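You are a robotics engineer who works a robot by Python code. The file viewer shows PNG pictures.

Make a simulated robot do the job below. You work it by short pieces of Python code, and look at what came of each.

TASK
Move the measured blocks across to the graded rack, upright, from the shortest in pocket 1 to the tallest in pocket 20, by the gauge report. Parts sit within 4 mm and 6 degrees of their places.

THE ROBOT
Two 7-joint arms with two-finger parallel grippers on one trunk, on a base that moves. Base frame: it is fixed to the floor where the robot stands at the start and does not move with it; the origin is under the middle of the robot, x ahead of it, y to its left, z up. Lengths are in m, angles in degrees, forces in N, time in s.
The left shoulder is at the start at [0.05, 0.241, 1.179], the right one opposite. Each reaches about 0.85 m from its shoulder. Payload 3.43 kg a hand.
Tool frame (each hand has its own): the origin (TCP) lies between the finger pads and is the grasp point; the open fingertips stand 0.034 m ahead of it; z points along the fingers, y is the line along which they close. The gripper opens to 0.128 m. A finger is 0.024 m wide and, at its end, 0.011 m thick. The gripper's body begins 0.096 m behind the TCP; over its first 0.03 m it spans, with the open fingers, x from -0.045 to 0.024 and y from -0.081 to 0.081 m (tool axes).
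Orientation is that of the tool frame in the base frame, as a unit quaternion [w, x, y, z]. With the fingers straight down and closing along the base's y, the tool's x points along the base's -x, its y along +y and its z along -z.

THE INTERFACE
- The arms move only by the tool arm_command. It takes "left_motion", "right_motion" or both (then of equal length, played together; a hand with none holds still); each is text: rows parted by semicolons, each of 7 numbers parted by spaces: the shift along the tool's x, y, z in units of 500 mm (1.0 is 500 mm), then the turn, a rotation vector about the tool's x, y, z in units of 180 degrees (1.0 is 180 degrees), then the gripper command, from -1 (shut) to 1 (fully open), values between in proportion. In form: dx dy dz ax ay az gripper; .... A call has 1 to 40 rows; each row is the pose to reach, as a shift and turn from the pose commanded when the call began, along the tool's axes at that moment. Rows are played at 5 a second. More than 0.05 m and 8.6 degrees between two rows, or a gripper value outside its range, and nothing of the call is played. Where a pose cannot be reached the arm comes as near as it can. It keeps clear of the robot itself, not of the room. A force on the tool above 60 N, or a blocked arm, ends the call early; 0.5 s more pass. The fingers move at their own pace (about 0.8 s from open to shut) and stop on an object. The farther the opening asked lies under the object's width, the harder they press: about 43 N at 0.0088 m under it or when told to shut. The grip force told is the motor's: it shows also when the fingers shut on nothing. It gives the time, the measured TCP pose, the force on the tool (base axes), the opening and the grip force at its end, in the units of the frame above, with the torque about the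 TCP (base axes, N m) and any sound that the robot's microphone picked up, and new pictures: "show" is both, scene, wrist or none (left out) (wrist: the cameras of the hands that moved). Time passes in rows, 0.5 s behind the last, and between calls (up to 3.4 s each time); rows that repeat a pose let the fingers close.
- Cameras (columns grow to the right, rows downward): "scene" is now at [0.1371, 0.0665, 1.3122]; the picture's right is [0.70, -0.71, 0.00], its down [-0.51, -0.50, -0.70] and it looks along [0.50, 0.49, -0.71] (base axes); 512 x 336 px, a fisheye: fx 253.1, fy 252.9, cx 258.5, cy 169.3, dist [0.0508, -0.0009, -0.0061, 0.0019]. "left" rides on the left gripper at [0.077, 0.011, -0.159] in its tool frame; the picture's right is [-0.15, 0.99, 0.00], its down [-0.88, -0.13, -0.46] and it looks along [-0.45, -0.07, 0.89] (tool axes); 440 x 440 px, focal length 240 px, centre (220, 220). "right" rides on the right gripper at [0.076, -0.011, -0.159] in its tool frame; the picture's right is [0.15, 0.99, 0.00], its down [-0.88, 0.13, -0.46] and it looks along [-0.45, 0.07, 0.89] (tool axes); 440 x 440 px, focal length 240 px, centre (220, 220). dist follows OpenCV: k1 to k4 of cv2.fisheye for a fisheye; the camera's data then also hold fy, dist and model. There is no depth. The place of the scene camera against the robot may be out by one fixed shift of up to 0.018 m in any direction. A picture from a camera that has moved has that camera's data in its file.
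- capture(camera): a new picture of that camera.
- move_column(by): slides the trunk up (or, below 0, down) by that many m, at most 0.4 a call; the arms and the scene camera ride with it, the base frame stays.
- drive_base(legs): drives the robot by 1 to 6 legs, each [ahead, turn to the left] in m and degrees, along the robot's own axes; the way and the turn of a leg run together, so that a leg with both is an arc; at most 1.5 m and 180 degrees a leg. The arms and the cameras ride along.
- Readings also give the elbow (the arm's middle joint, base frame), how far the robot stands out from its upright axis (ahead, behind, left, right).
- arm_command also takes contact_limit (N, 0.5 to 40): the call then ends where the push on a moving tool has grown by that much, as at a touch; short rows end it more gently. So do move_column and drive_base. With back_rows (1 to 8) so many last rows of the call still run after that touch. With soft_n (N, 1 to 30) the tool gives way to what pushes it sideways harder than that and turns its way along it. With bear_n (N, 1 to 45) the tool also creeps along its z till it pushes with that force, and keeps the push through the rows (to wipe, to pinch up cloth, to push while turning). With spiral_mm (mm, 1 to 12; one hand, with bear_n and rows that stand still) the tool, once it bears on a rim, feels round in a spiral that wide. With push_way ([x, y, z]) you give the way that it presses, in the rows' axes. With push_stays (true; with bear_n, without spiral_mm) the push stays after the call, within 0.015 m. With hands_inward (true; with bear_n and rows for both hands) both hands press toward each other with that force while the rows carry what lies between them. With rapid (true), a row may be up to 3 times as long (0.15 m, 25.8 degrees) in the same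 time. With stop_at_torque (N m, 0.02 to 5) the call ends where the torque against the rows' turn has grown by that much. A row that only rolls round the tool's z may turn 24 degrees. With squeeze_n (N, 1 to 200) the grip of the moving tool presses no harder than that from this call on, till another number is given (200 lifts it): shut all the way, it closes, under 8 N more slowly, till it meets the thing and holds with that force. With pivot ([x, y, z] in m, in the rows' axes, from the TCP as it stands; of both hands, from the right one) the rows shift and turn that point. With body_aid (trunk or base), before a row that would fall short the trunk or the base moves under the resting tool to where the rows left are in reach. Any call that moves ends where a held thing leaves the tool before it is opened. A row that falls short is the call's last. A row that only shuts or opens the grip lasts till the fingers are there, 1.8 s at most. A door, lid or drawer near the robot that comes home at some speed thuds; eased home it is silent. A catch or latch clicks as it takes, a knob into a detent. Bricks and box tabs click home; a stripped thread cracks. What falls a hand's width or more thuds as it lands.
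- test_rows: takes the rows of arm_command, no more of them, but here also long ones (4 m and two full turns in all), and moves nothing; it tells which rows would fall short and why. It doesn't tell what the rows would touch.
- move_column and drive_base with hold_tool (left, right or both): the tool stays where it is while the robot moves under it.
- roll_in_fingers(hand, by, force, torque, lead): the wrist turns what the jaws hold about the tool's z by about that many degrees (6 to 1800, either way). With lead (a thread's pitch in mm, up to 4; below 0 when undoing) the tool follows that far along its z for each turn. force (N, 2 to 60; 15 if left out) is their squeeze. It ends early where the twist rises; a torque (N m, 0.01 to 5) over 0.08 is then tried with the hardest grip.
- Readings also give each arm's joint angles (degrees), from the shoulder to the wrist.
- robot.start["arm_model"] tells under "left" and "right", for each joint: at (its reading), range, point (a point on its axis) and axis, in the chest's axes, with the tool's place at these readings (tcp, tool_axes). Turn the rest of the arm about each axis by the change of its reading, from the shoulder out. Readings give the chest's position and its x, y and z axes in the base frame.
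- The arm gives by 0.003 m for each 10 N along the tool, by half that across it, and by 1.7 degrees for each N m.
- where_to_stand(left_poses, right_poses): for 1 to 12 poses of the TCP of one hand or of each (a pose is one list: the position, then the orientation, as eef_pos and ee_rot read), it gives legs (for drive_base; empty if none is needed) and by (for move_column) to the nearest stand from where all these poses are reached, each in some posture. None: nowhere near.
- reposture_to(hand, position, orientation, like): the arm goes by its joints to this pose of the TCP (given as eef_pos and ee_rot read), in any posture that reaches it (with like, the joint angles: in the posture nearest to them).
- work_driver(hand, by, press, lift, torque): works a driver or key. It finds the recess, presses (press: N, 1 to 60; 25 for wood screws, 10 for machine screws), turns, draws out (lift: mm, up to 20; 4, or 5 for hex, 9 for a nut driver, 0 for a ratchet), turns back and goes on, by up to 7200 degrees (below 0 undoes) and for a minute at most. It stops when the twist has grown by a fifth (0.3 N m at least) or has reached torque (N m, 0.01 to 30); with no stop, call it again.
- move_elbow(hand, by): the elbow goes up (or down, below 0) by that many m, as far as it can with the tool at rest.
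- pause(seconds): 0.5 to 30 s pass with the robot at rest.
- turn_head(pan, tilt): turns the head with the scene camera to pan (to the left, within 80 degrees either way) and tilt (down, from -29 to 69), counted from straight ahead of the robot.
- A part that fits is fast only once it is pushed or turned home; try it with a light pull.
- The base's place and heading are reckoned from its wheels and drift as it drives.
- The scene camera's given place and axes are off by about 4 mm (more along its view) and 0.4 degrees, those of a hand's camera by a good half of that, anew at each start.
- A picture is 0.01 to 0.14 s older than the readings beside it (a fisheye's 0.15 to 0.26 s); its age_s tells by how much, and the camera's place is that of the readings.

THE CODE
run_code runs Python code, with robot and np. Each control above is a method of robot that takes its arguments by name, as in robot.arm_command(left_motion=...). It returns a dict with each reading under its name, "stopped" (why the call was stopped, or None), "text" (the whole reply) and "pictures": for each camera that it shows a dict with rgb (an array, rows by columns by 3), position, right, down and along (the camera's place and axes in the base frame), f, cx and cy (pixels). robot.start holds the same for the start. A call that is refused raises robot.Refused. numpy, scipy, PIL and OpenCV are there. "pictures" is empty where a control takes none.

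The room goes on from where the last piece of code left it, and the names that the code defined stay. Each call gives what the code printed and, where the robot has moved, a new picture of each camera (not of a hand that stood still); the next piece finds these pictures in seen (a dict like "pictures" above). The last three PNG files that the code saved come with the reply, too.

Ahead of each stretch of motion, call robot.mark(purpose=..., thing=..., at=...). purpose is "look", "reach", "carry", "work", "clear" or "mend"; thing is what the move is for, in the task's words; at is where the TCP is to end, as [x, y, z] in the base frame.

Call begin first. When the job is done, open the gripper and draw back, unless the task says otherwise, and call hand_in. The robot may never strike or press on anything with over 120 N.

Request:
begin()

```text
The code runs in /workdir/runs/start0.
t: 0.0
left_eef_pos: [0.2085, 0.3085, 1.1828]
left_ee_rot: [0.0, 0.0, 1.0, 0.0]
left_contact_force: [-0.4, -0.6, 0.1]
left_torque: [0.01, 0.02, 0.01]
left_gripper_width: 0.1278
left_finger_force: 0.1
left_joint angles: [26.8, 122.0, 18.8, 129.8, -35.8, 102.2, -136.4]
left_elbow: [-0.0094, 0.5007, 1.3402]
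right_eef_pos: [0.3725, 0.0061, 1.1941]
right_ee_rot: [0.0, 0.0, 1.0, 0.0]
right_contact_force: [0.8, -0.9, 0.2]
right_torque: [-0.03, -0.03, 0.01]
right_gripper_width: 0.128
right_finger_force: 0.1
right_joint angles: [118.5, 9.4, -77.8, 84.7, -62.2, 107.7, -97.2]
right_elbow: [0.3185, -0.2722, 1.3308]
trunk travel left (down, up): [-0.35, 0.051]
robot x, y, heading: [0.0002, -0.0007, -0.1]
stands out: [0.417, 0.28, 0.575, 0.334]
chest position: [0.0015, -0.0008, 1.1785]
chest axes: [[1.0, 0.0, 0.0], [0.0, 1.0, 0.0], [0.0, 0.0, 1.0]]
head pan, tilt: [44.8, 45.4]
at 0 s; pictures: scene, right, left
```

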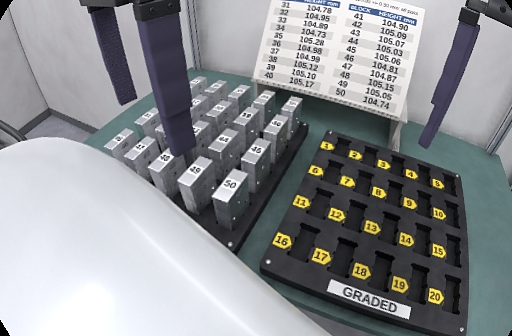

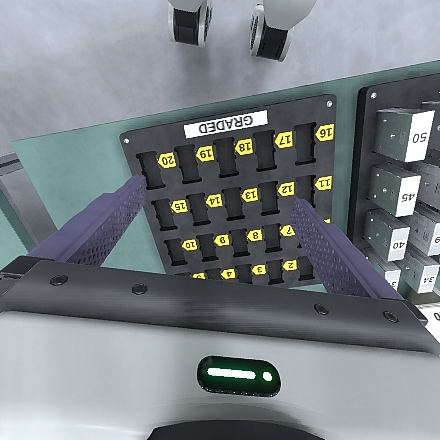

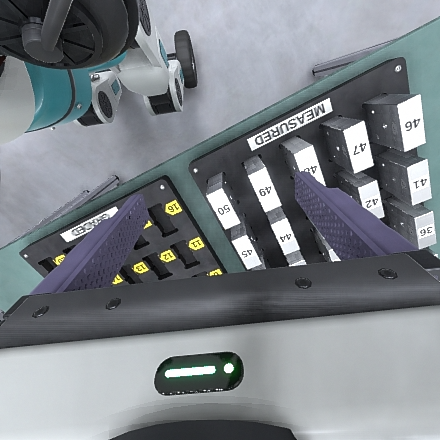

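```python
from PIL import Image
import cv2
s=robot.start
print(s.keys())
for k,p in s['pictures'].items():
    print(k,{a:b for a,b in p.items() if a!='rgb'})
print(s['arm_model'])
def up(img,name,f=3,box=None):
    im=Image.fromarray(np.asarray(img).astype(np.uint8))
    if box: im=im.crop(box)
    im=im.resize((int(im.width*f),int(im.height*f)),Image.LANCZOS); im.save(name)
up(s['pictures']['scene']['rgb'],'a.png',3)
up(s['pictures']['left']['rgb'],'b.png',3)
up(s['pictures']['right']['rgb'],'c.png',3)
```

```text
dict_keys(['stopped', 'text', 't', 'left_eef_pos', 'left_ee_rot', 'left_contact_force', 'left_torque', 'left_gripper_width', 'left_finger_force', 'left_joint angles', 'left_elbow', 'right_eef_pos', 'right_ee_rot', 'right_contact_force', 'right_torque', 'right_gripper_width', 'right_finger_force', 'right_joint angles', 'right_elbow', 'trunk travel left (down, up)', 'robot x, y, heading', 'stands out', 'chest position', 'chest axes', 'head pan, tilt', 'pictures', 'arm_model'])
scene {'position': array([0.1371, 0.0665, 1.3122]), 'right': array([ 0.7042, -0.71  ,  0.    ]), 'down': array([-0.5058, -0.5016, -0.7019]), 'along': array([ 0.4983,  0.4942, -0.7123]), 'f': 253.1, 'cx': 258.5, 'cy': 169.3, 'fy': 252.9, 'dist': array([ 0.0508, -0.0009, -0.0061,  0.0019]), 'model': 'fisheye', 'age_s': 0.188}
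right {'position': array([ 0.2962, -0.004 ,  1.3533]), 'right': array([-1.479e-01,  9.890e-01,  6.000e-04]), 'down': array([0.8807, 0.1314, 0.455 ]), 'along': array([ 0.4499,  0.0678, -0.8905]), 'f': 240.5, 'cx': 220.0, 'cy': 220.0, 'age_s': 0.044}
left {'position': array([0.1304, 0.3208, 1.3419]), 'right': array([ 1.464e-01,  9.892e-01, -4.000e-04]), 'down': array([ 0.8792, -0.1299,  0.4584]), 'along': array([ 0.4534, -0.0674, -0.8888]), 'f': 240.5, 'cx': 220.0, 'cy': 220.0, 'age_s': 0.036}
{'left': {'at': [26.8, 122.04, 18.8, 129.76, -35.76, 102.23, -136.37], 'range': [[-66.0, 170.0], [-23.0, 147.0], [-147.0, 147.0], [2.0, 144.0], [-164.0, 164.0], [-115.0, 115.0], [-172.0, 172.0]], 'point': [[0.05, 0.1768, 0.0], [0.05, 0.2412, 0.0], [0.0278, 0.32, 0.044], [-0.0097, 0.5005, 0.1602], [0.0638, 0.4467, 0.1965], [0.2082, 0.3093, 0.2399], [0.2082, 0.3093, 0.1849]], 'axis': [[0.0, -1.0, 0.0], [0.8926, 0.0, 0.4509], [0.2392, -0.8477, -0.4735], [0.6495, 0.5022, -0.5709], [-0.7078, 0.6736, -0.2127], [0.6893, 0.7244, 0.0001], [-0.0007, 0.0006, 1.0]], 'slides': [False, False, False, False, False, False, False], 'tcp': [0.2084, 0.3091, 0.0039], 'tool_axes': [[-1.0, -0.0009, -0.0007], [-0.0009, 1.0, -0.0006], [0.0007, -0.0006, -1.0]]}, 'right': {'at': [118.52, 9.42, -77.8, 84.72, -62.16, 107.69, -97.2], 'range': [[-66.0, 170.0], [-23.0, 147.0], [-147.0, 147.0], [2.0, 144.0], [-164.0, 164.0], [-115.0, 115.0], [-172.0, 172.0]], 'point': [[0.05, -0.1767, 0.0], [0.05, -0.2411, 0.0], [0.1306, -0.2564, 0.0438], [0.3195, -0.2726, 0.1512], [0.3482, -0.1869, 0.1893], [0.3725, 0.0059, 0.2514], [0.3725, 0.0059, 0.1964]], 'axis': [[0.0, -1.0, 0.0], [0.4774, 0.0, -0.8787], [0.8668, -0.1637, 0.471], [-0.497, -0.2085, 0.8423], [0.1193, 0.9451, 0.3043], [-0.9921, 0.1252, 0.0], [0.0, 0.0005, -1.0]],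 'slides': [False, False, False, False, False, False, False], 'tcp': [0.3725, 0.006, 0.0154], 'tool_axes': [[-1.0, 0.0, 0.0], [0.0, 1.0, 0.0005], [0.0, 0.0005, -1.0]]}}
at 0 s; pictures: a.png, b.png, c.png
```

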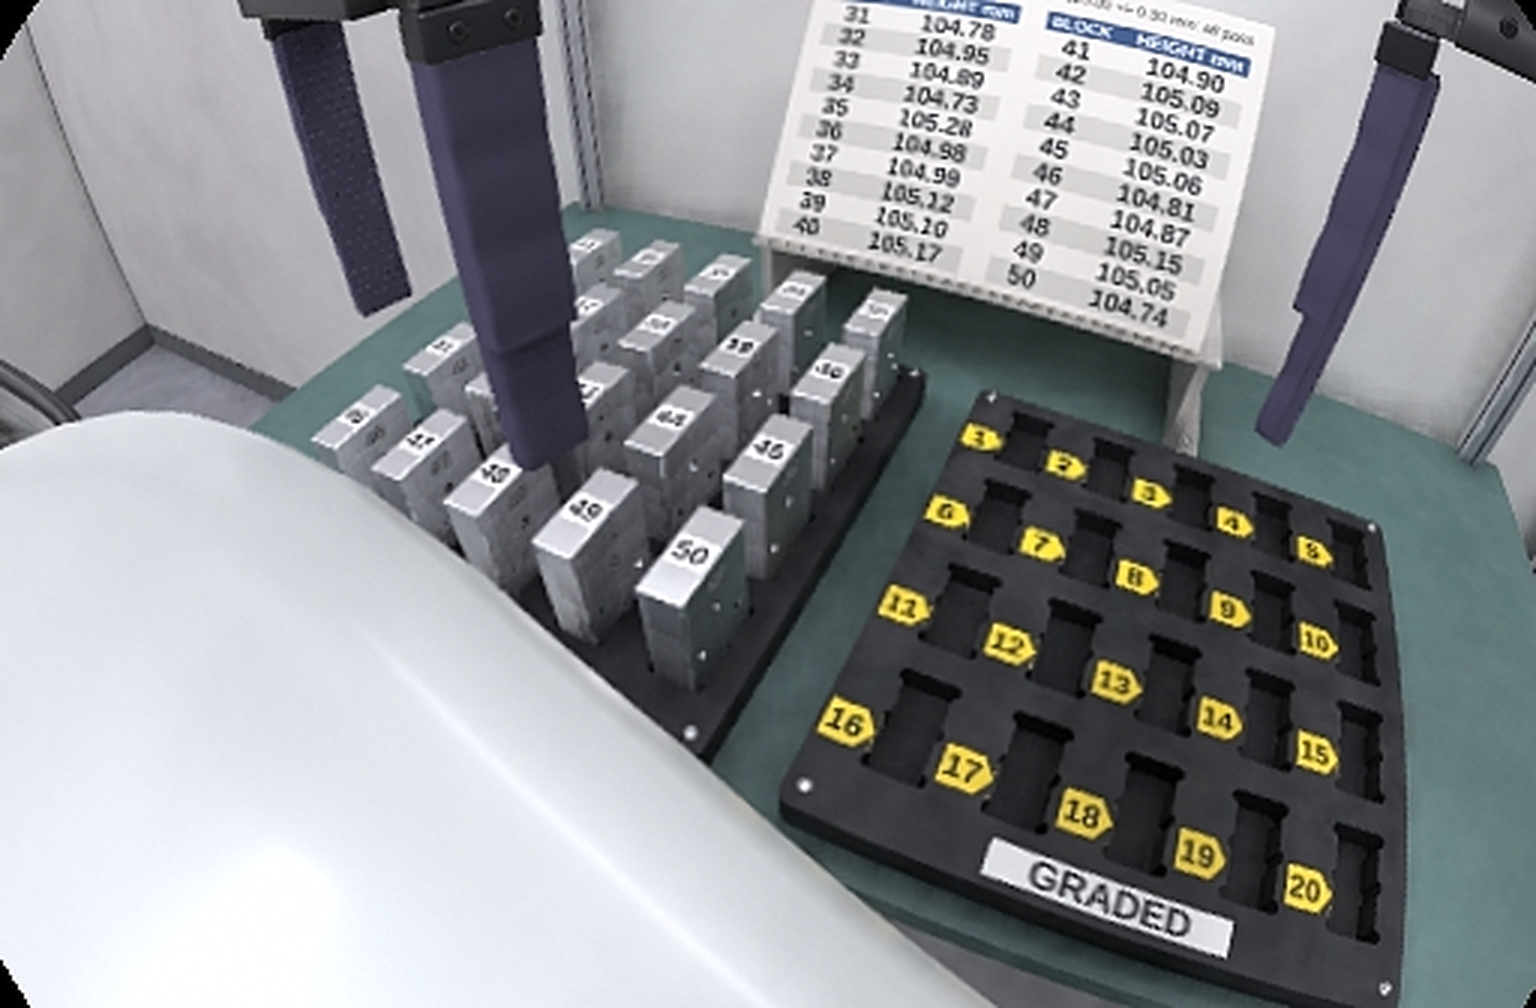

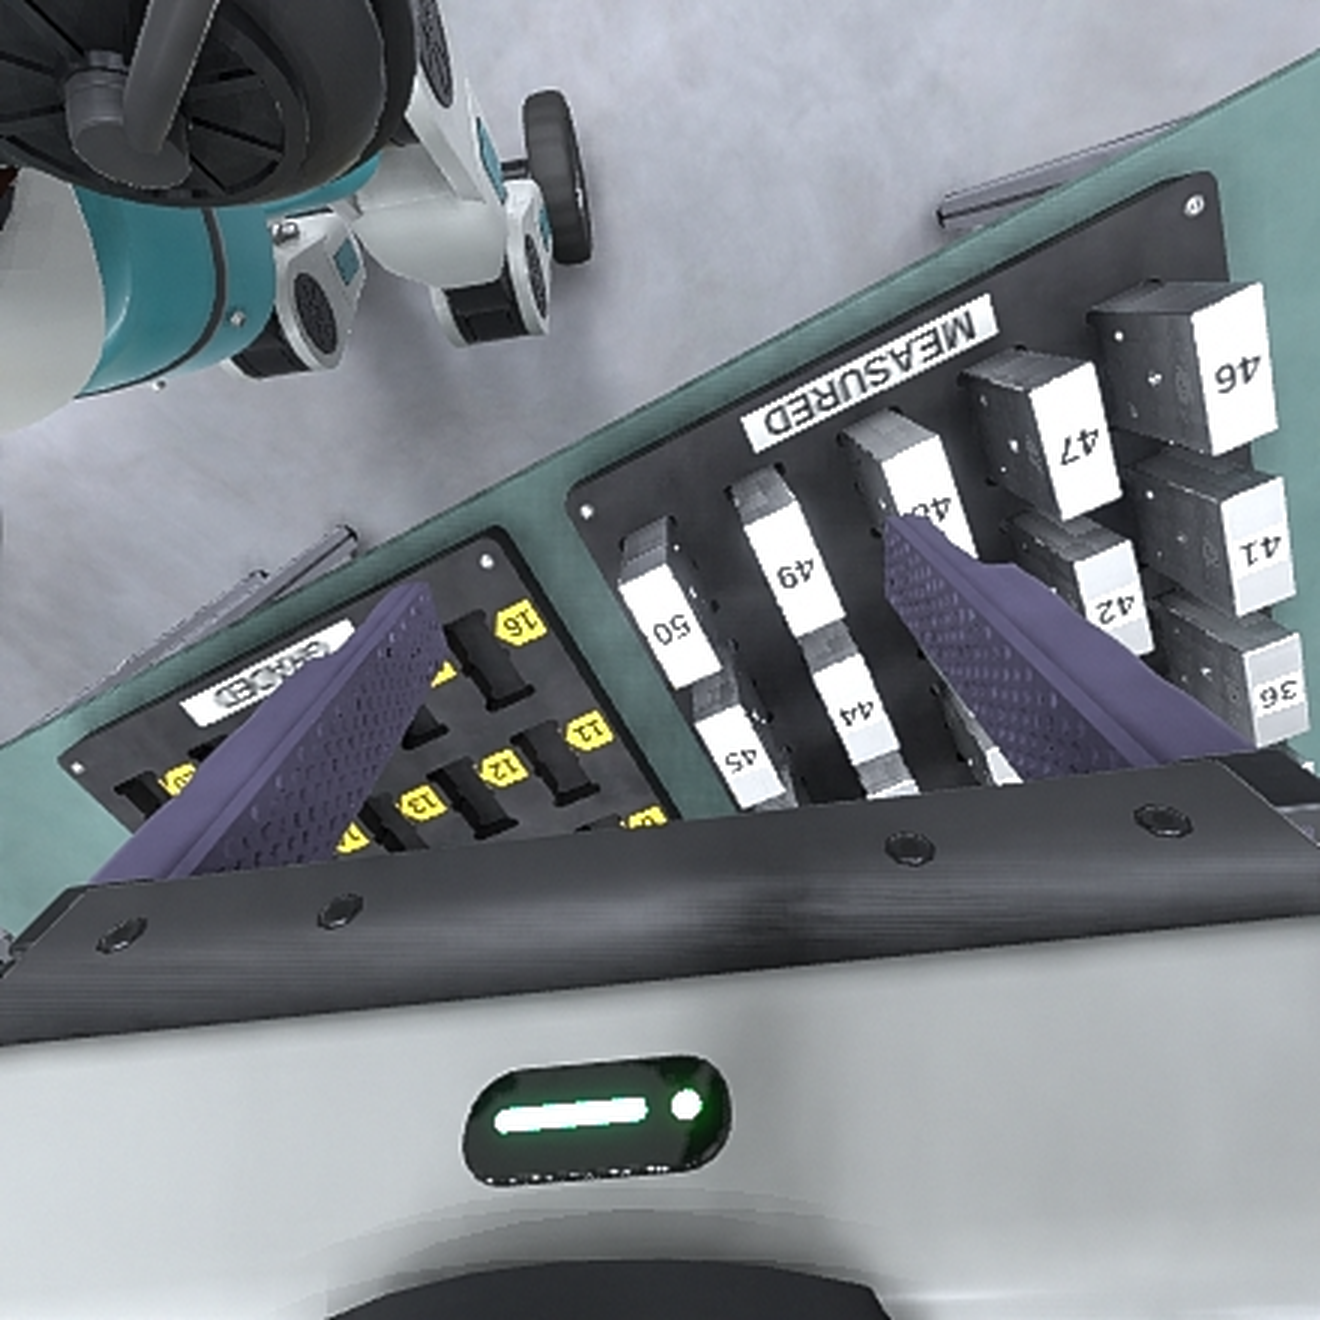

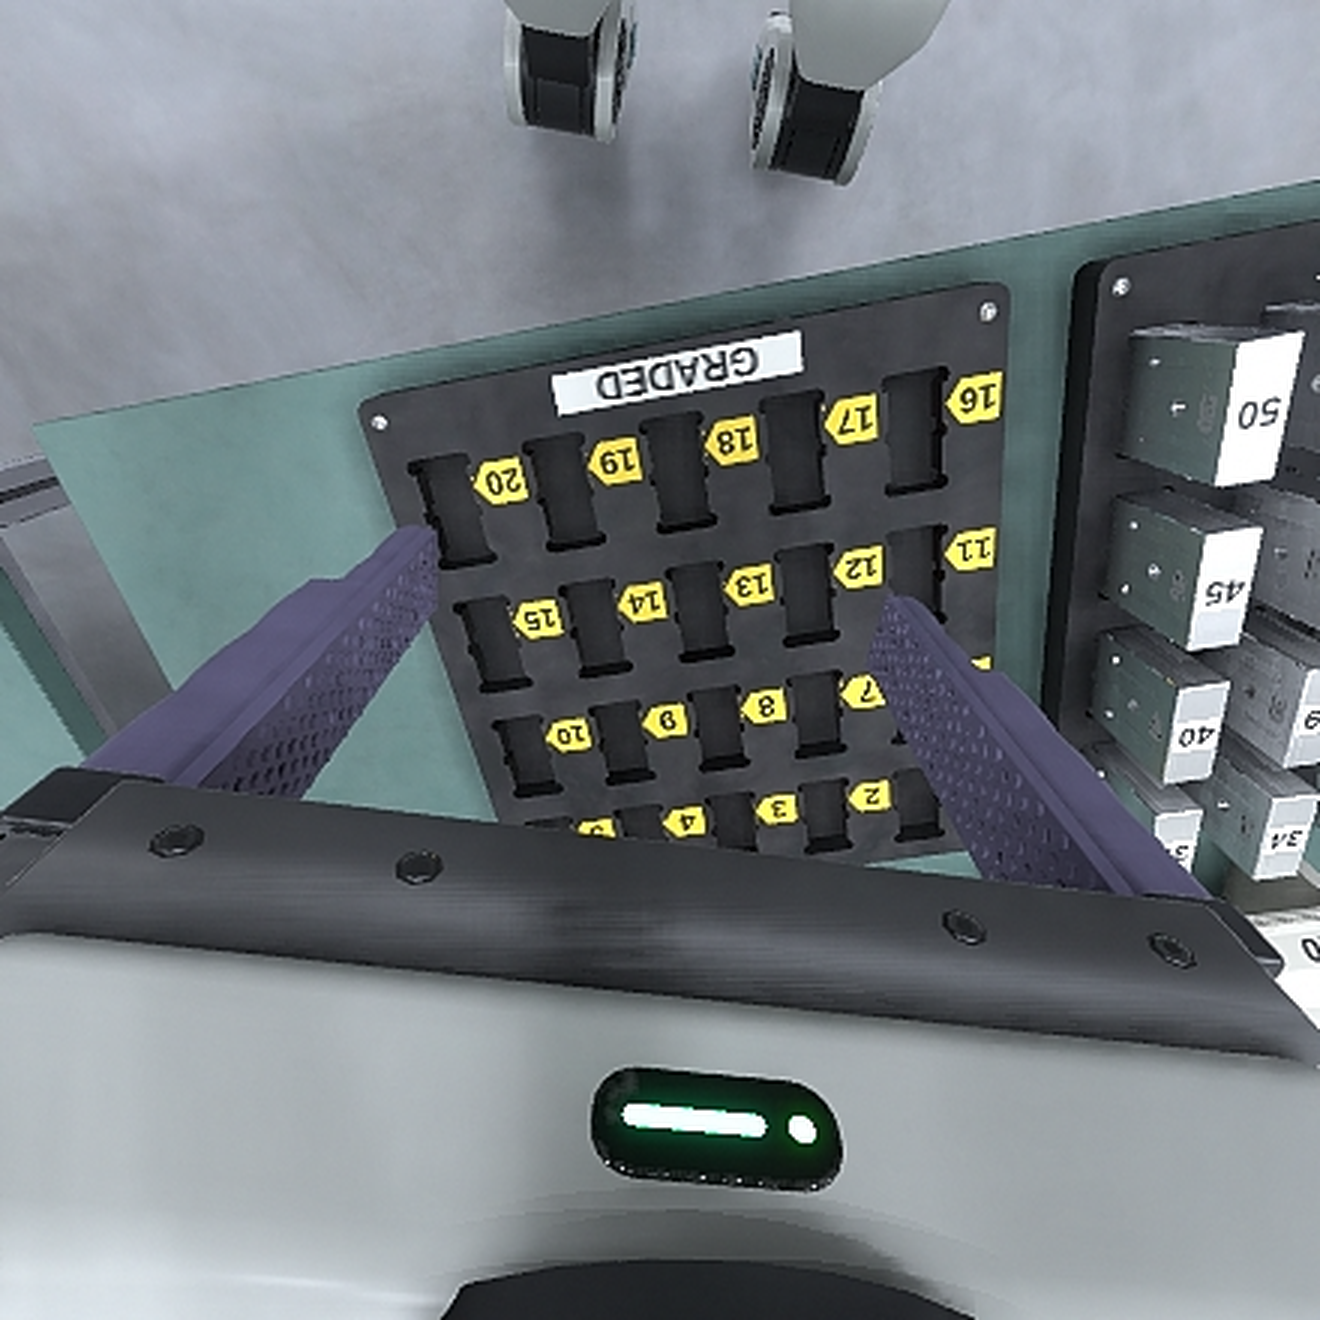

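```python
np.set_printoptions(precision=4,suppress=True,linewidth=160)
from scipy.spatial.transform import Rotation as Rot
def camR(c): return np.array([c['right'],c['down'],c['along']]).T
def ray(c,u,v):
    x=(u-c['cx'])/c['f']; y=(v-c['cy'])/c.get('fy',c['f'])
    if c.get('model')=='fisheye':
        td=np.hypot(x,y); k=c['dist']; t=td
        for _ in range(20):
            t=t-(t*(1+k[0]*t**2+k[1]*t**4+k[2]*t**6+k[3]*t**8)-td)/(1+3*k[0]*t**2+5*k[1]*t**4+7*k[2]*t**6+9*k[3]*t**8)
        d=np.array([np.sin(t)*x/max(td,1e-9),np.sin(t)*y/max(td,1e-9),np.cos(t)])
    else: d=np.array([x,y,1.])
    d=camR(c)@d
    return d/np.linalg.norm(d)
def proj(c,P):
    P=np.atleast_2d(P); q=(P-c['position'])@camR(c)
    if c.get('model')=='fisheye':
        r=np.hypot(q[:,0],q[:,1]); t=np.arctan2(r,q[:,2]); k=c['dist']
        td=t*(1+k[0]*t**2+k[1]*t**4+k[2]*t**6+k[3]*t**8)
        x=q[:,0]/np.maximum(r,1e-9)*td; y=q[:,1]/np.maximum(r,1e-9)*td
    else: x=q[:,0]/q[:,2]; y=q[:,1]/q[:,2]
    return np.stack([c['cx']+c['f']*x,c['cy']+c.get('fy',c['f'])*y],1)
def onz(c,u,v,z):
    d=ray(c,u,v); return c['position']+d*(z-c['position'][2])/d[2]
def tri(obs):
    A=np.zeros((3,3));b=np.zeros(3)
    for c,u,v in obs:
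        d=ray(c,u,v);M=np.eye(3)-np.outer(d,d);A+=M;b+=M@c['position']
    P=np.linalg.solve(A,b)
    return P,[np.round(proj(c,P)[0]-[u,v],1) for c,u,v in obs]
S0,L0,R0=[s['pictures'][k] for k in('scene','left','right')]
g=lambda c,u,v:(c,(u+.5)/3-.5,(v+.5)/3-.5)
print('G near-left screw',tri([g(S0,804,785),g(L0,487,561),g(R0,988,311)]))
print('G near-right screw',tri([g(S0,1385,988),g(L0,77,768),g(R0,379,422)]))
print('M near-right screw',tri([g(S0,690,733),g(L0,587,511),g(R0,1121,286)]))
print('top50',tri([g(S0,691,555),g(L0,671,628),g(R0,1260,412)]))
print('top45',tri([g(S0,768,449),g(L0,741,760),g(R0,1224,592)]))
robot.mark(purpose='look',thing='gauge report',at=list(s['right_eef_pos']))
r=robot.turn_head(pan=30,tilt=20)
S1=r['pictures']['scene']
up(S1['rgb'],'a.png',3)
print(r['text'])
```

```text
G near-left screw (array([0.2764, 0.1847, 0.8909]), [array([-1.1,  2.2]), array([0.9, 2.7]), array([ 0.5, -0.8])])
G near-right screw (array([ 0.3902, -0.1667,  0.8976]), [array([-5. ,  1.3]), array([-1.1,  3.1]), array([-2.4, -0.7])])
M near-right screw (array([0.2526, 0.2566, 0.8907]), [array([-0.3,  2.4]), array([1. , 2.5]), array([ 1.5, -0.9])])
top50 (array([0.3032, 0.3022, 0.9772]), [array([-0.5,  3.5]), array([0.9, 3.3]), array([ 2.5, -0.6])])
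top45 (array([0.3961, 0.3318, 0.9804]), [array([-0.2,  4.1]), array([0.6, 3.2]), array([3.1, 0.4])])
t: 1.3
left_eef_pos: [0.2084, 0.3085, 1.1828]
left_ee_rot: [0.0, 0.0, 1.0, 0.0]
left_contact_force: [0.7, -0.4, 0.1]
left_torque: [0.01, -0.03, -0.02]
left_gripper_width: 0.1278
left_finger_force: 0.1
left_joint angles: [26.8, 122.0, 18.8, 129.8, -35.8, 102.2, -136.4]
left_elbow: [-0.0094, 0.5007, 1.3402]
right_eef_pos: [0.3725, 0.0061, 1.1941]
right_ee_rot: [0.0, 0.0, 1.0, 0.0]
right_contact_force: [0.5, -0.6, 0.1]
right_torque: [0.03, 0.01, -0.01]
right_gripper_width: 0.128
right_finger_force: 0.1
right_joint angles: [118.5, 9.4, -77.8, 84.7, -62.2, 107.7, -97.2]
right_elbow: [0.3185, -0.2722, 1.3308]
trunk travel left (down, up): [-0.35, 0.051]
robot x, y, heading: [0.0002, -0.0007, -0.1]
stands out: [0.417, 0.28, 0.575, 0.334]
chest position: [0.0015, -0.0008, 1.1784]
chest axes: [[1.0, 0.0, 0.0], [0.0, 1.0, 0.0], [0.0, 0.0, 1.0]]
head pan, tilt: [30.0, 19.9]
at 1 s; pictures: scene, a.png
```

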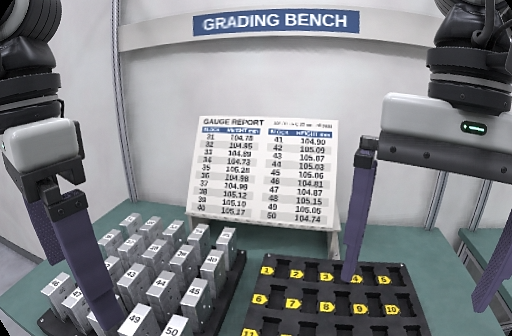

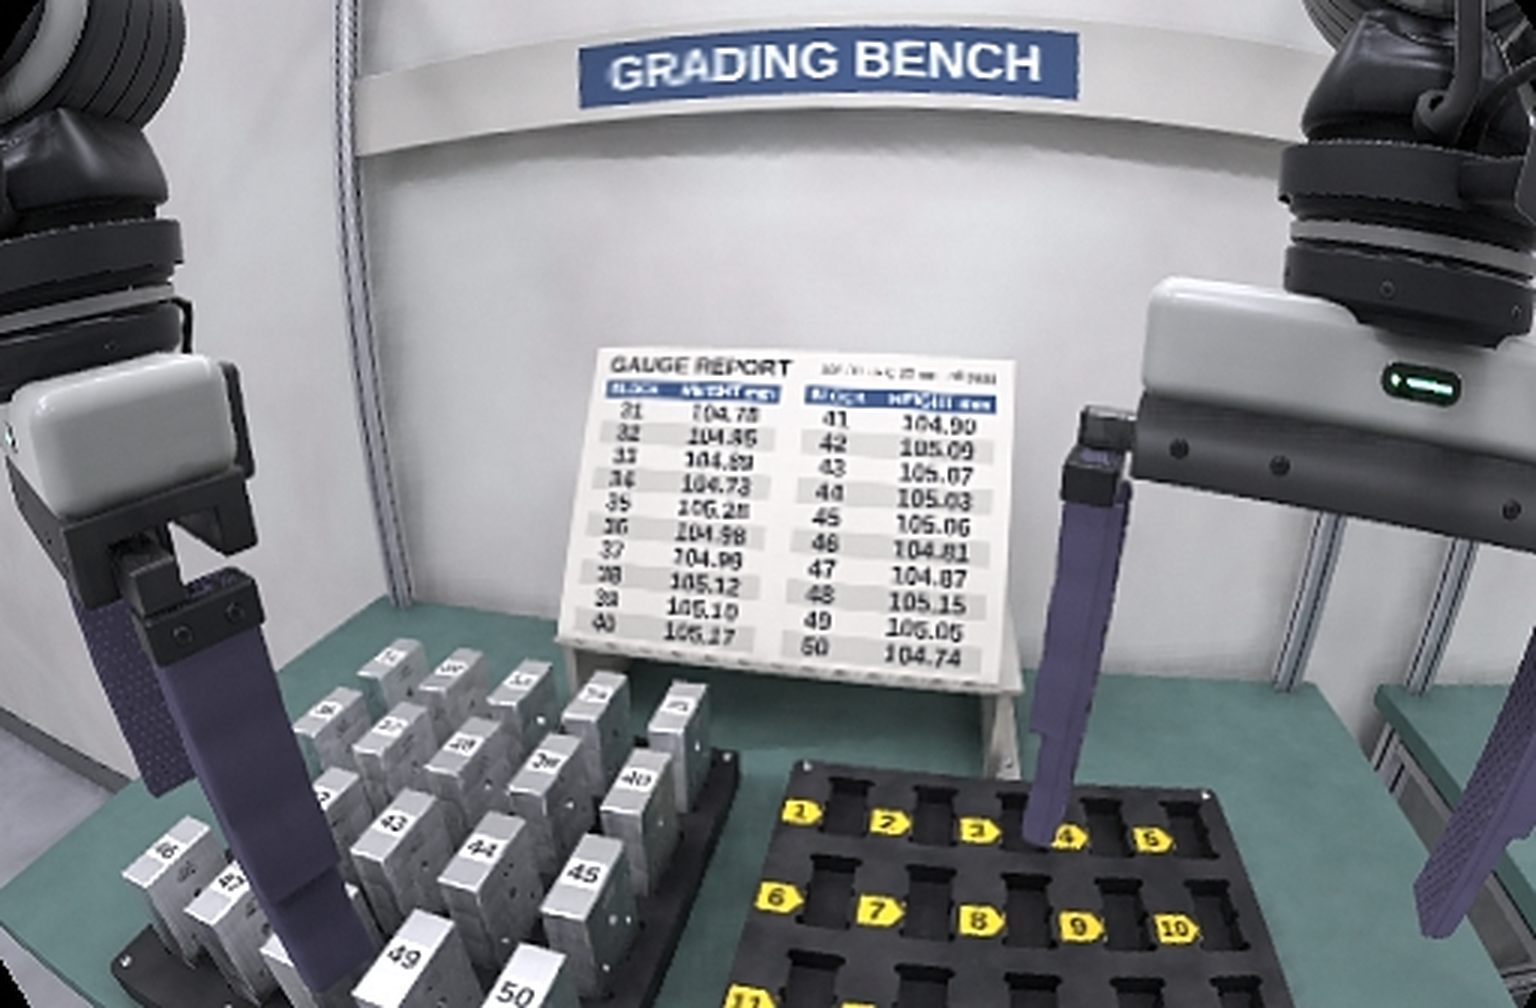

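```python
def cap(cam,n=1):
    ims=[];
    for i in range(n):
        r=robot.capture(camera=cam); p=r['pictures'][cam]; ims.append(p['rgb'].astype(float))
    p=dict(p); p['rgb']=np.mean(ims,0).round().astype(np.uint8); p['std']=np.std(ims,0).mean()
    return p
S1=cap('scene',6); print(S1['std'], {k:v for k,v in S1.items() if k!='rgb'})
up(S1['rgb'],'a.png',8,(180,105,345,235))
up(S0['rgb'],'b.png',8,(245,0,430,130))
up(np.clip((R0['rgb']/255.)**0.6*255,0,255),'c.png',6,(110,80,350,300))
```

```text
0.686120573673934 {'position': array([0.1664, 0.0556, 1.3588]), 'right': array([ 0.4996, -0.8663,  0.    ]), 'down': array([-0.295 , -0.1702, -0.9402]), 'along': array([ 0.8145,  0.4697, -0.3406]), 'f': 253.1, 'cx': 258.5, 'cy': 169.3, 'fy': 252.9, 'dist': array([ 0.0508, -0.0009, -0.0061,  0.0019]), 'model': 'fisheye', 'age_s': 0.188, 'std': np.float64(0.686120573673934)}
at 1 s; pictures: a.png, b.png, c.png
```

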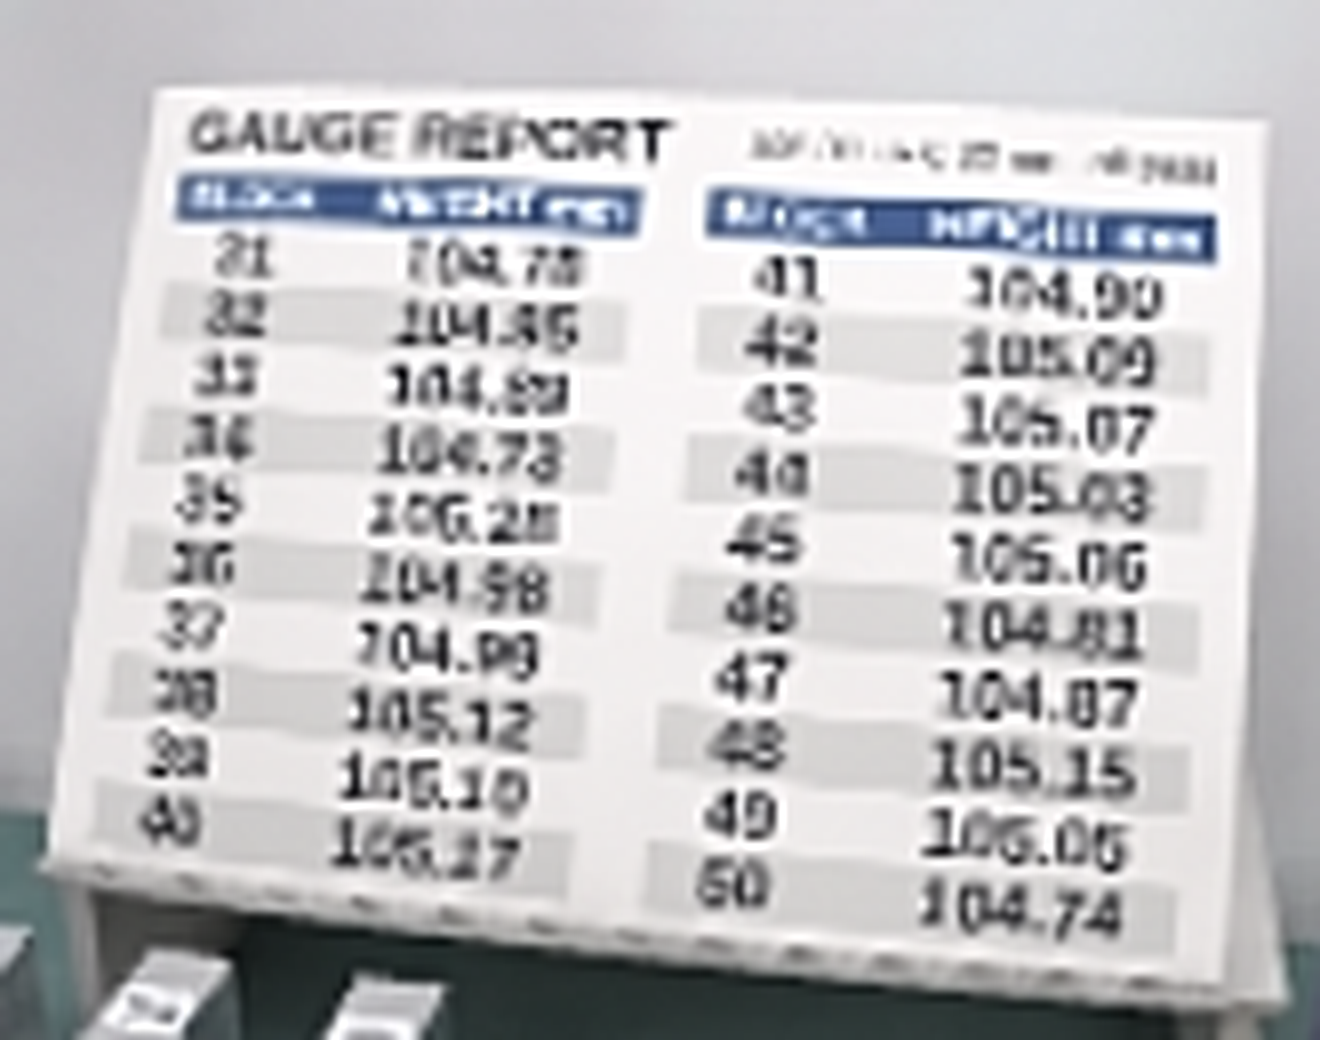

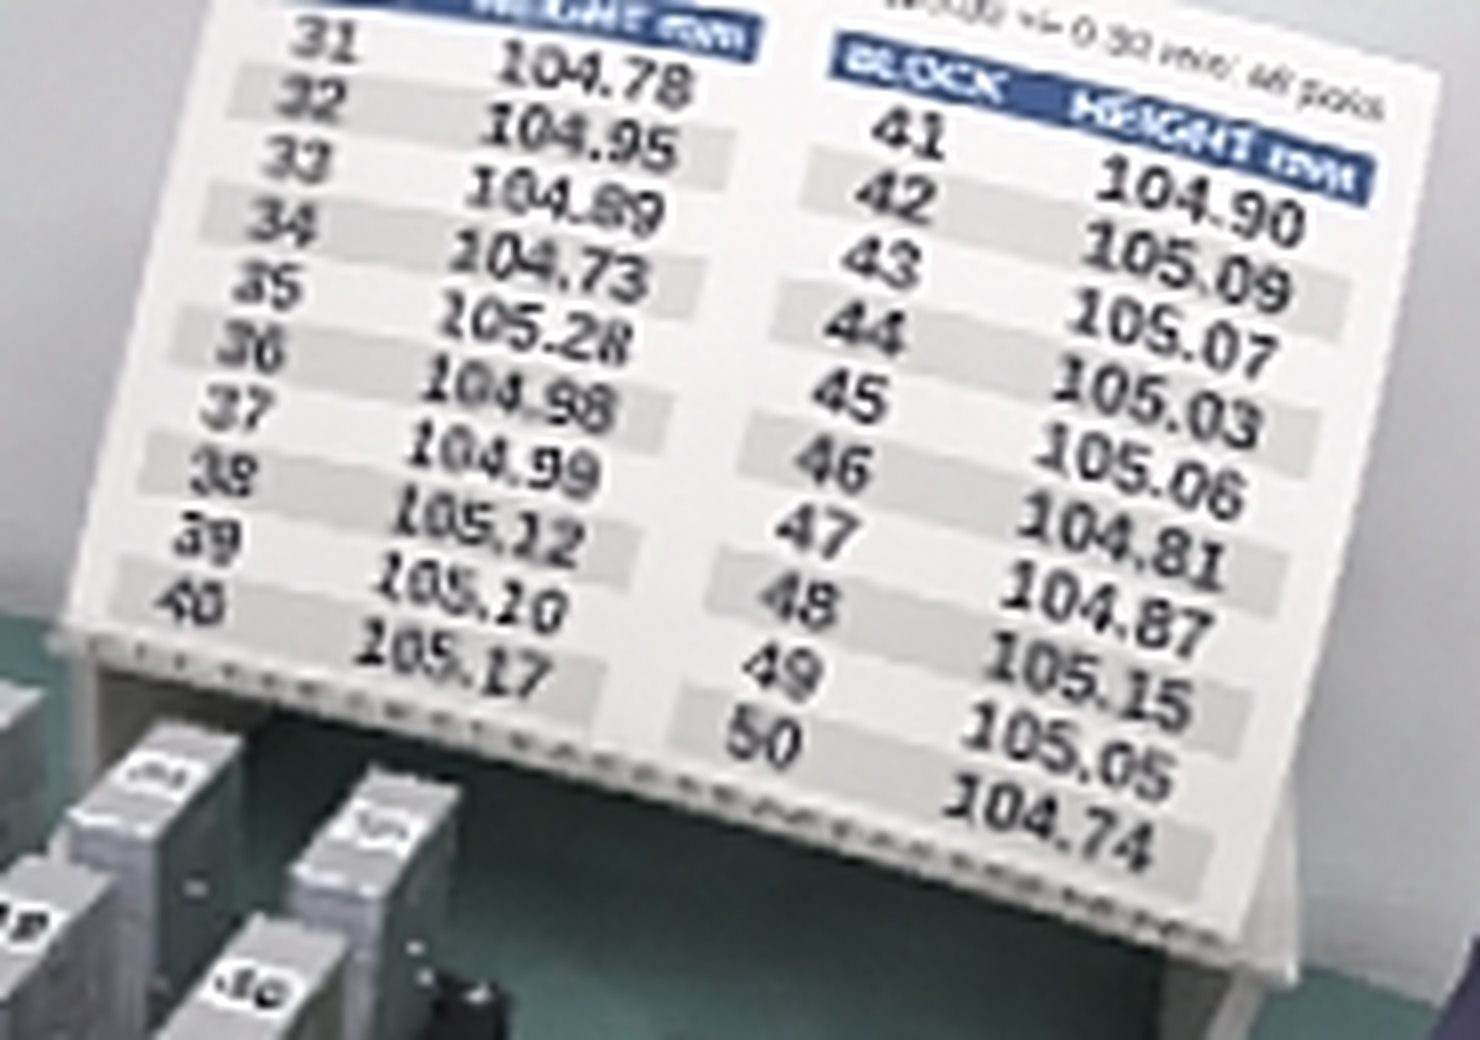

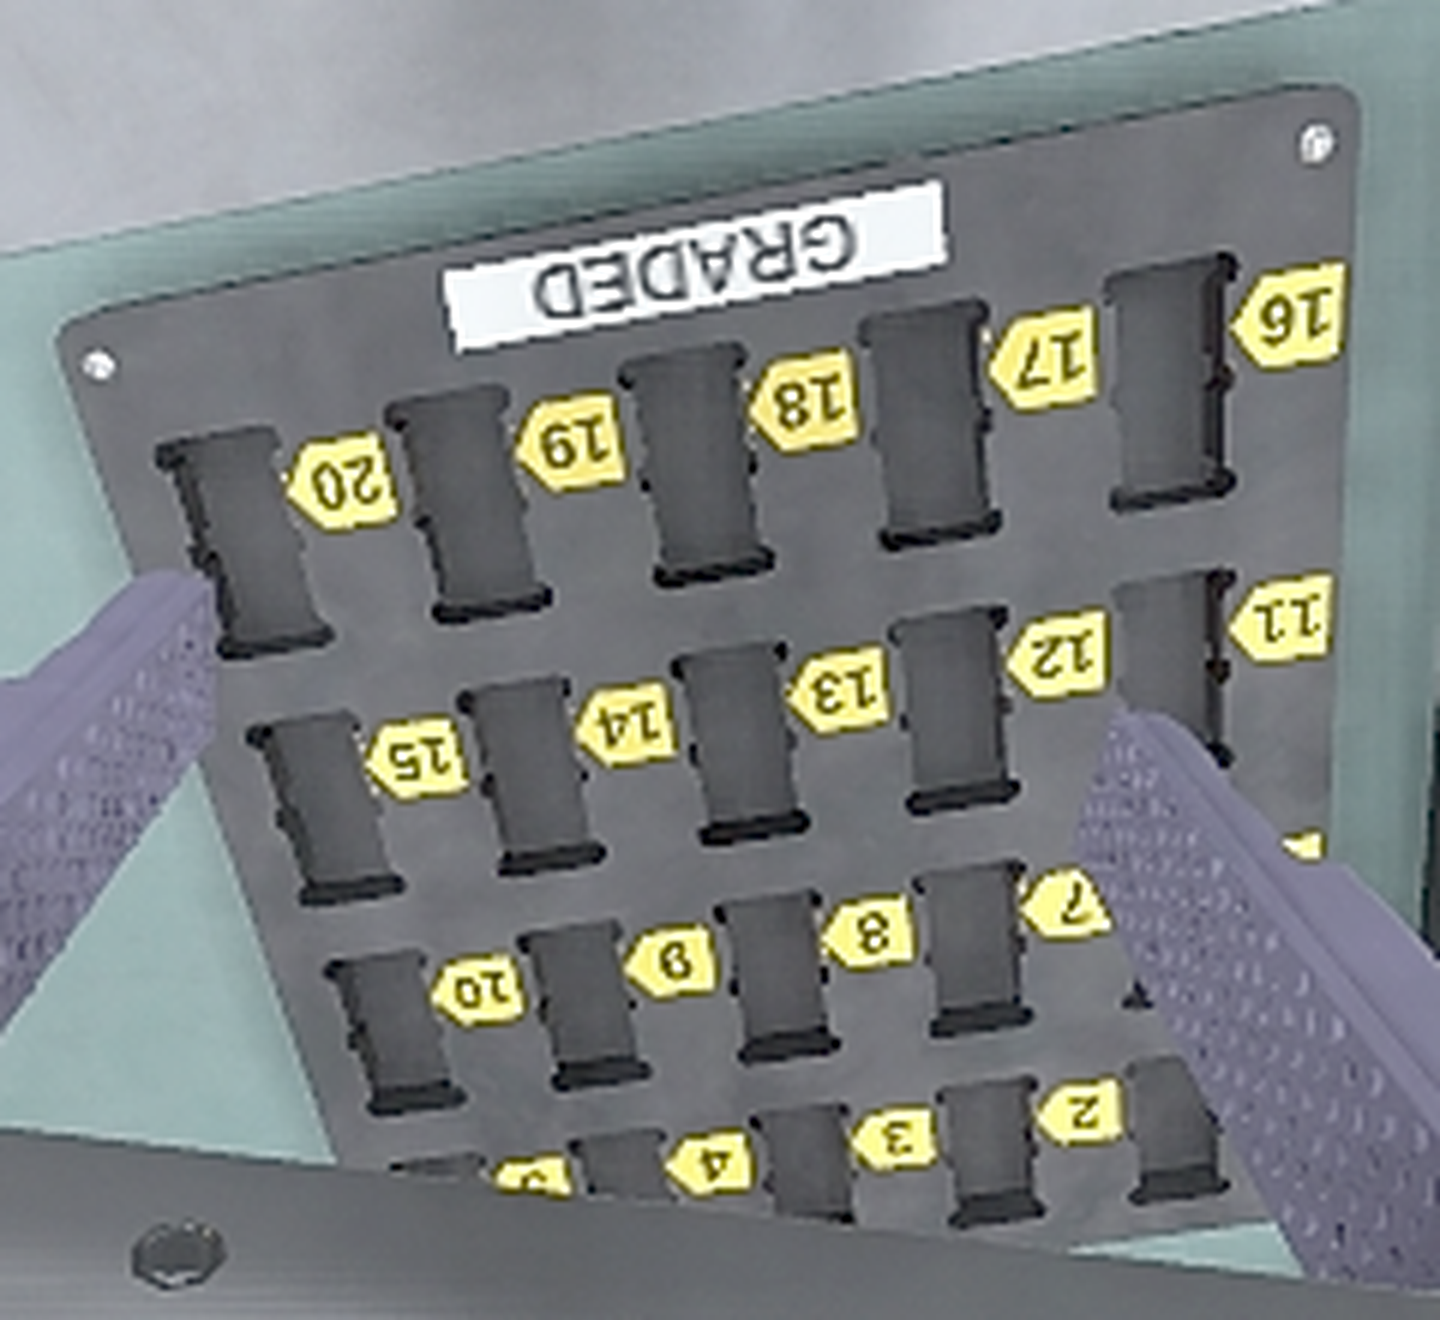

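```python
H={31:104.78,32:104.95,33:104.89,34:104.73,35:105.28,36:104.98,37:104.99,38:105.12,39:105.10,40:105.17,41:104.90,42:105.09,43:105.07,44:105.03,45:105.06,46:104.81,47:104.87,48:105.15,49:105.05,50:104.74}
order=sorted(H,key=H.get); print(order)
def ortho(c,z,ang,ur,vr,res=0.0005,gamma=0.7):
    a=np.radians(ang); U=np.array([np.cos(a),np.sin(a),0]);V=np.array([-np.sin(a),np.cos(a),0])
    us=np.arange(ur[1],ur[0],-res); vs=np.arange(vr[1],vr[0],-res)
    P=us[:,None,None]*U+vs[None,:,None]*V+np.array([0,0,z])
    px=proj(c,P.reshape(-1,3)).reshape(len(us),len(vs),2).astype(np.float32)
    im=cv2.remap(c['rgb'],px[...,0],px[...,1],cv2.INTER_CUBIC)
    return ((im/255.)**gamma*255).astype(np.uint8)
for n,c in (('a',S0),('b',R0),('c',L0)):
    Image.fromarray(ortho(c,0.89,18,(0.25,0.80),(-0.35,0.6),0.000625)).save(n+'.png')
```

```text
[34, 50, 31, 46, 47, 33, 41, 32, 36, 37, 44, 49, 45, 43, 42, 39, 38, 48, 40, 35]
at 1 s; pictures: a.png, b.png, c.png
```

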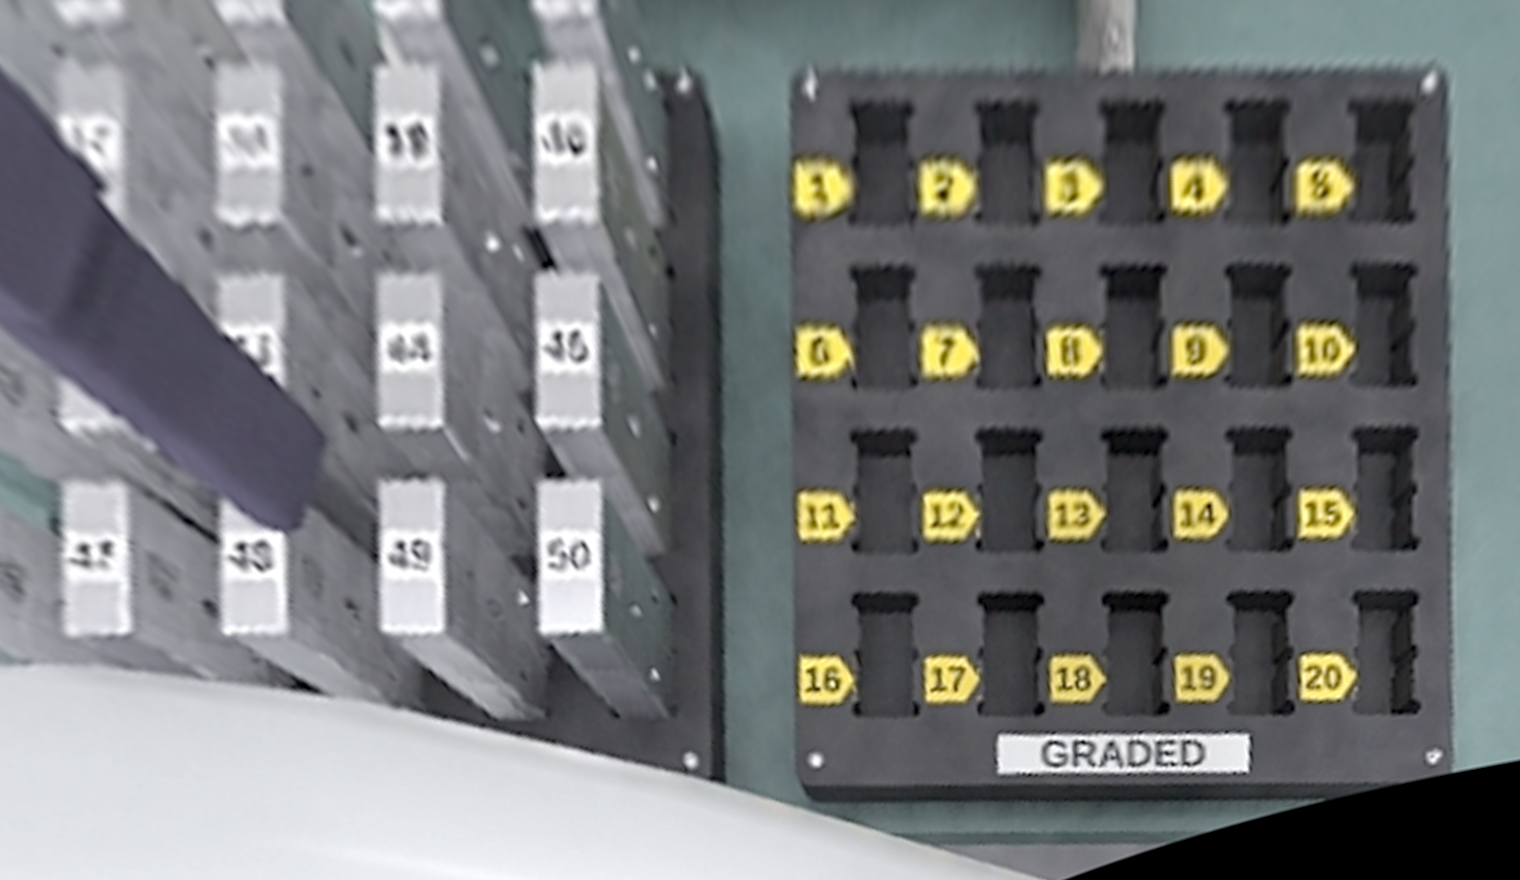

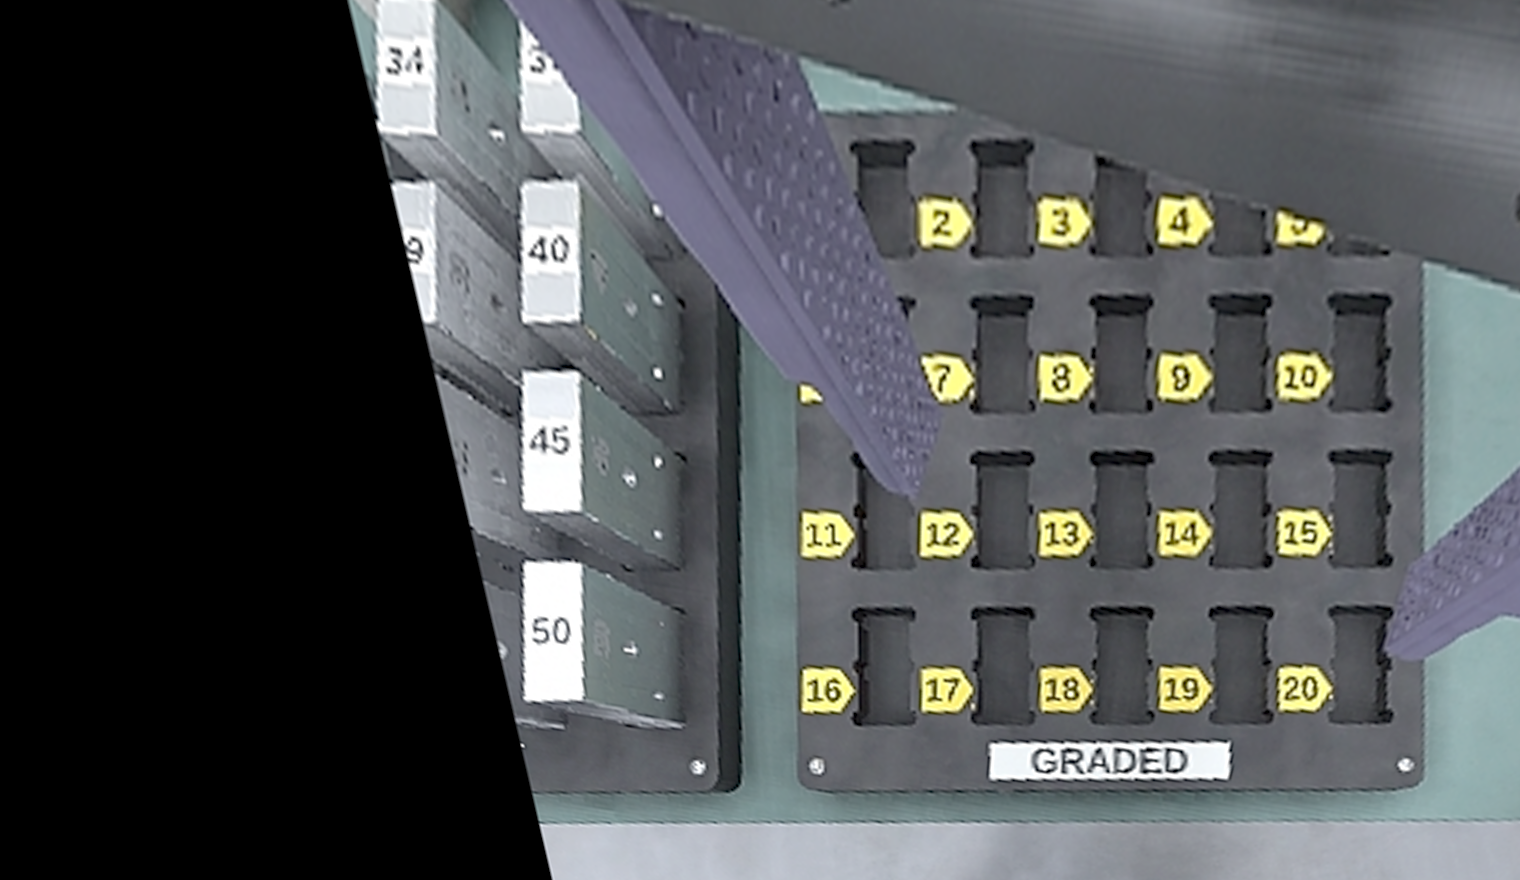

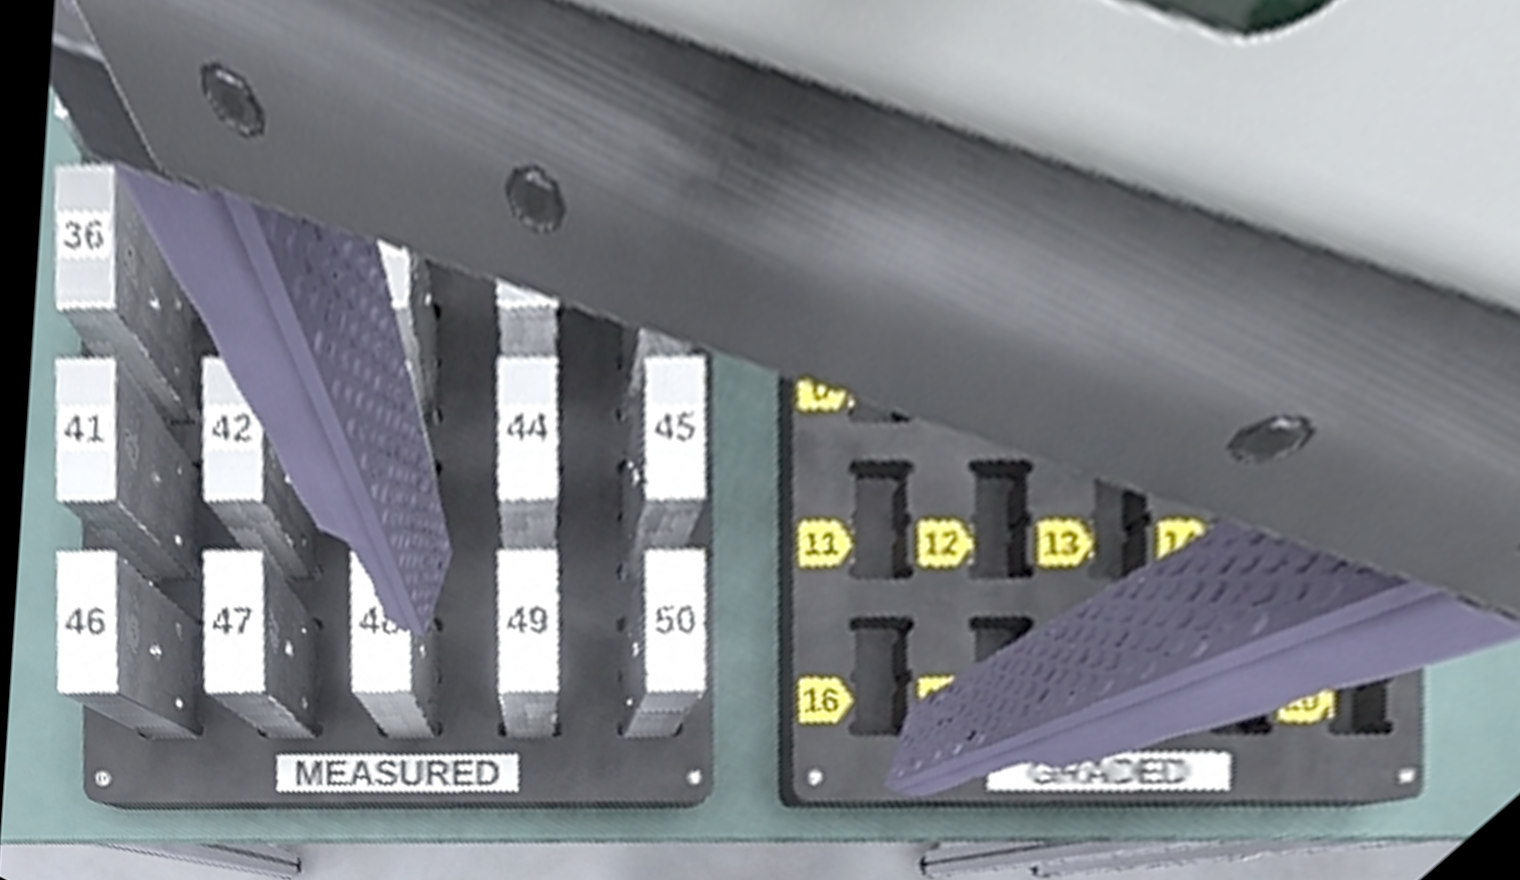

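```python
def Rtool(ang,lean=0):
    R=Rot.from_euler('z',ang,degrees=True).as_matrix()@np.diag([-1.,1,-1])
    return R@Rot.from_euler('y',lean,degrees=True).as_matrix()
def q_of(R):
    q=Rot.from_matrix(R).as_quat(); return [q[3],q[0],q[1],q[2]]
def R_of(q): return Rot.from_quat([q[1],q[2],q[3],q[0]]).as_matrix()
def uv(u,v,z,ang=18):
    a=np.radians(ang); return np.array([u*np.cos(a)-v*np.sin(a),u*np.sin(a)+v*np.cos(a),z])
print(Rtool(0,-20)[:,2])
for lean in (0,-15,-25,-35):
    poses=[list(uv(u,v,z))+q_of(Rtool(18,lean)) for u in(0.384,0.677) for v in (-0.251,0.12,0.493) for z in (0.96,1.09)]
    for hand in('left','right'):
        try:
            r=robot.where_to_stand(**{hand+'_poses':poses}); print(lean,hand,r['text'])
        except Exception as e: print(lean,hand,e)
```

```text
[ 0.342   0.     -0.9397]
0 left legs: None
by: None
0 right legs: None
by: None
-15 left legs: None
by: None
-15 right legs: None
by: None
-25 left legs: None
by: None
-25 right legs: None
by: None
-35 left legs: None
by: None
-35 right legs: None
by: None
at 1 s; pictures: scene
```

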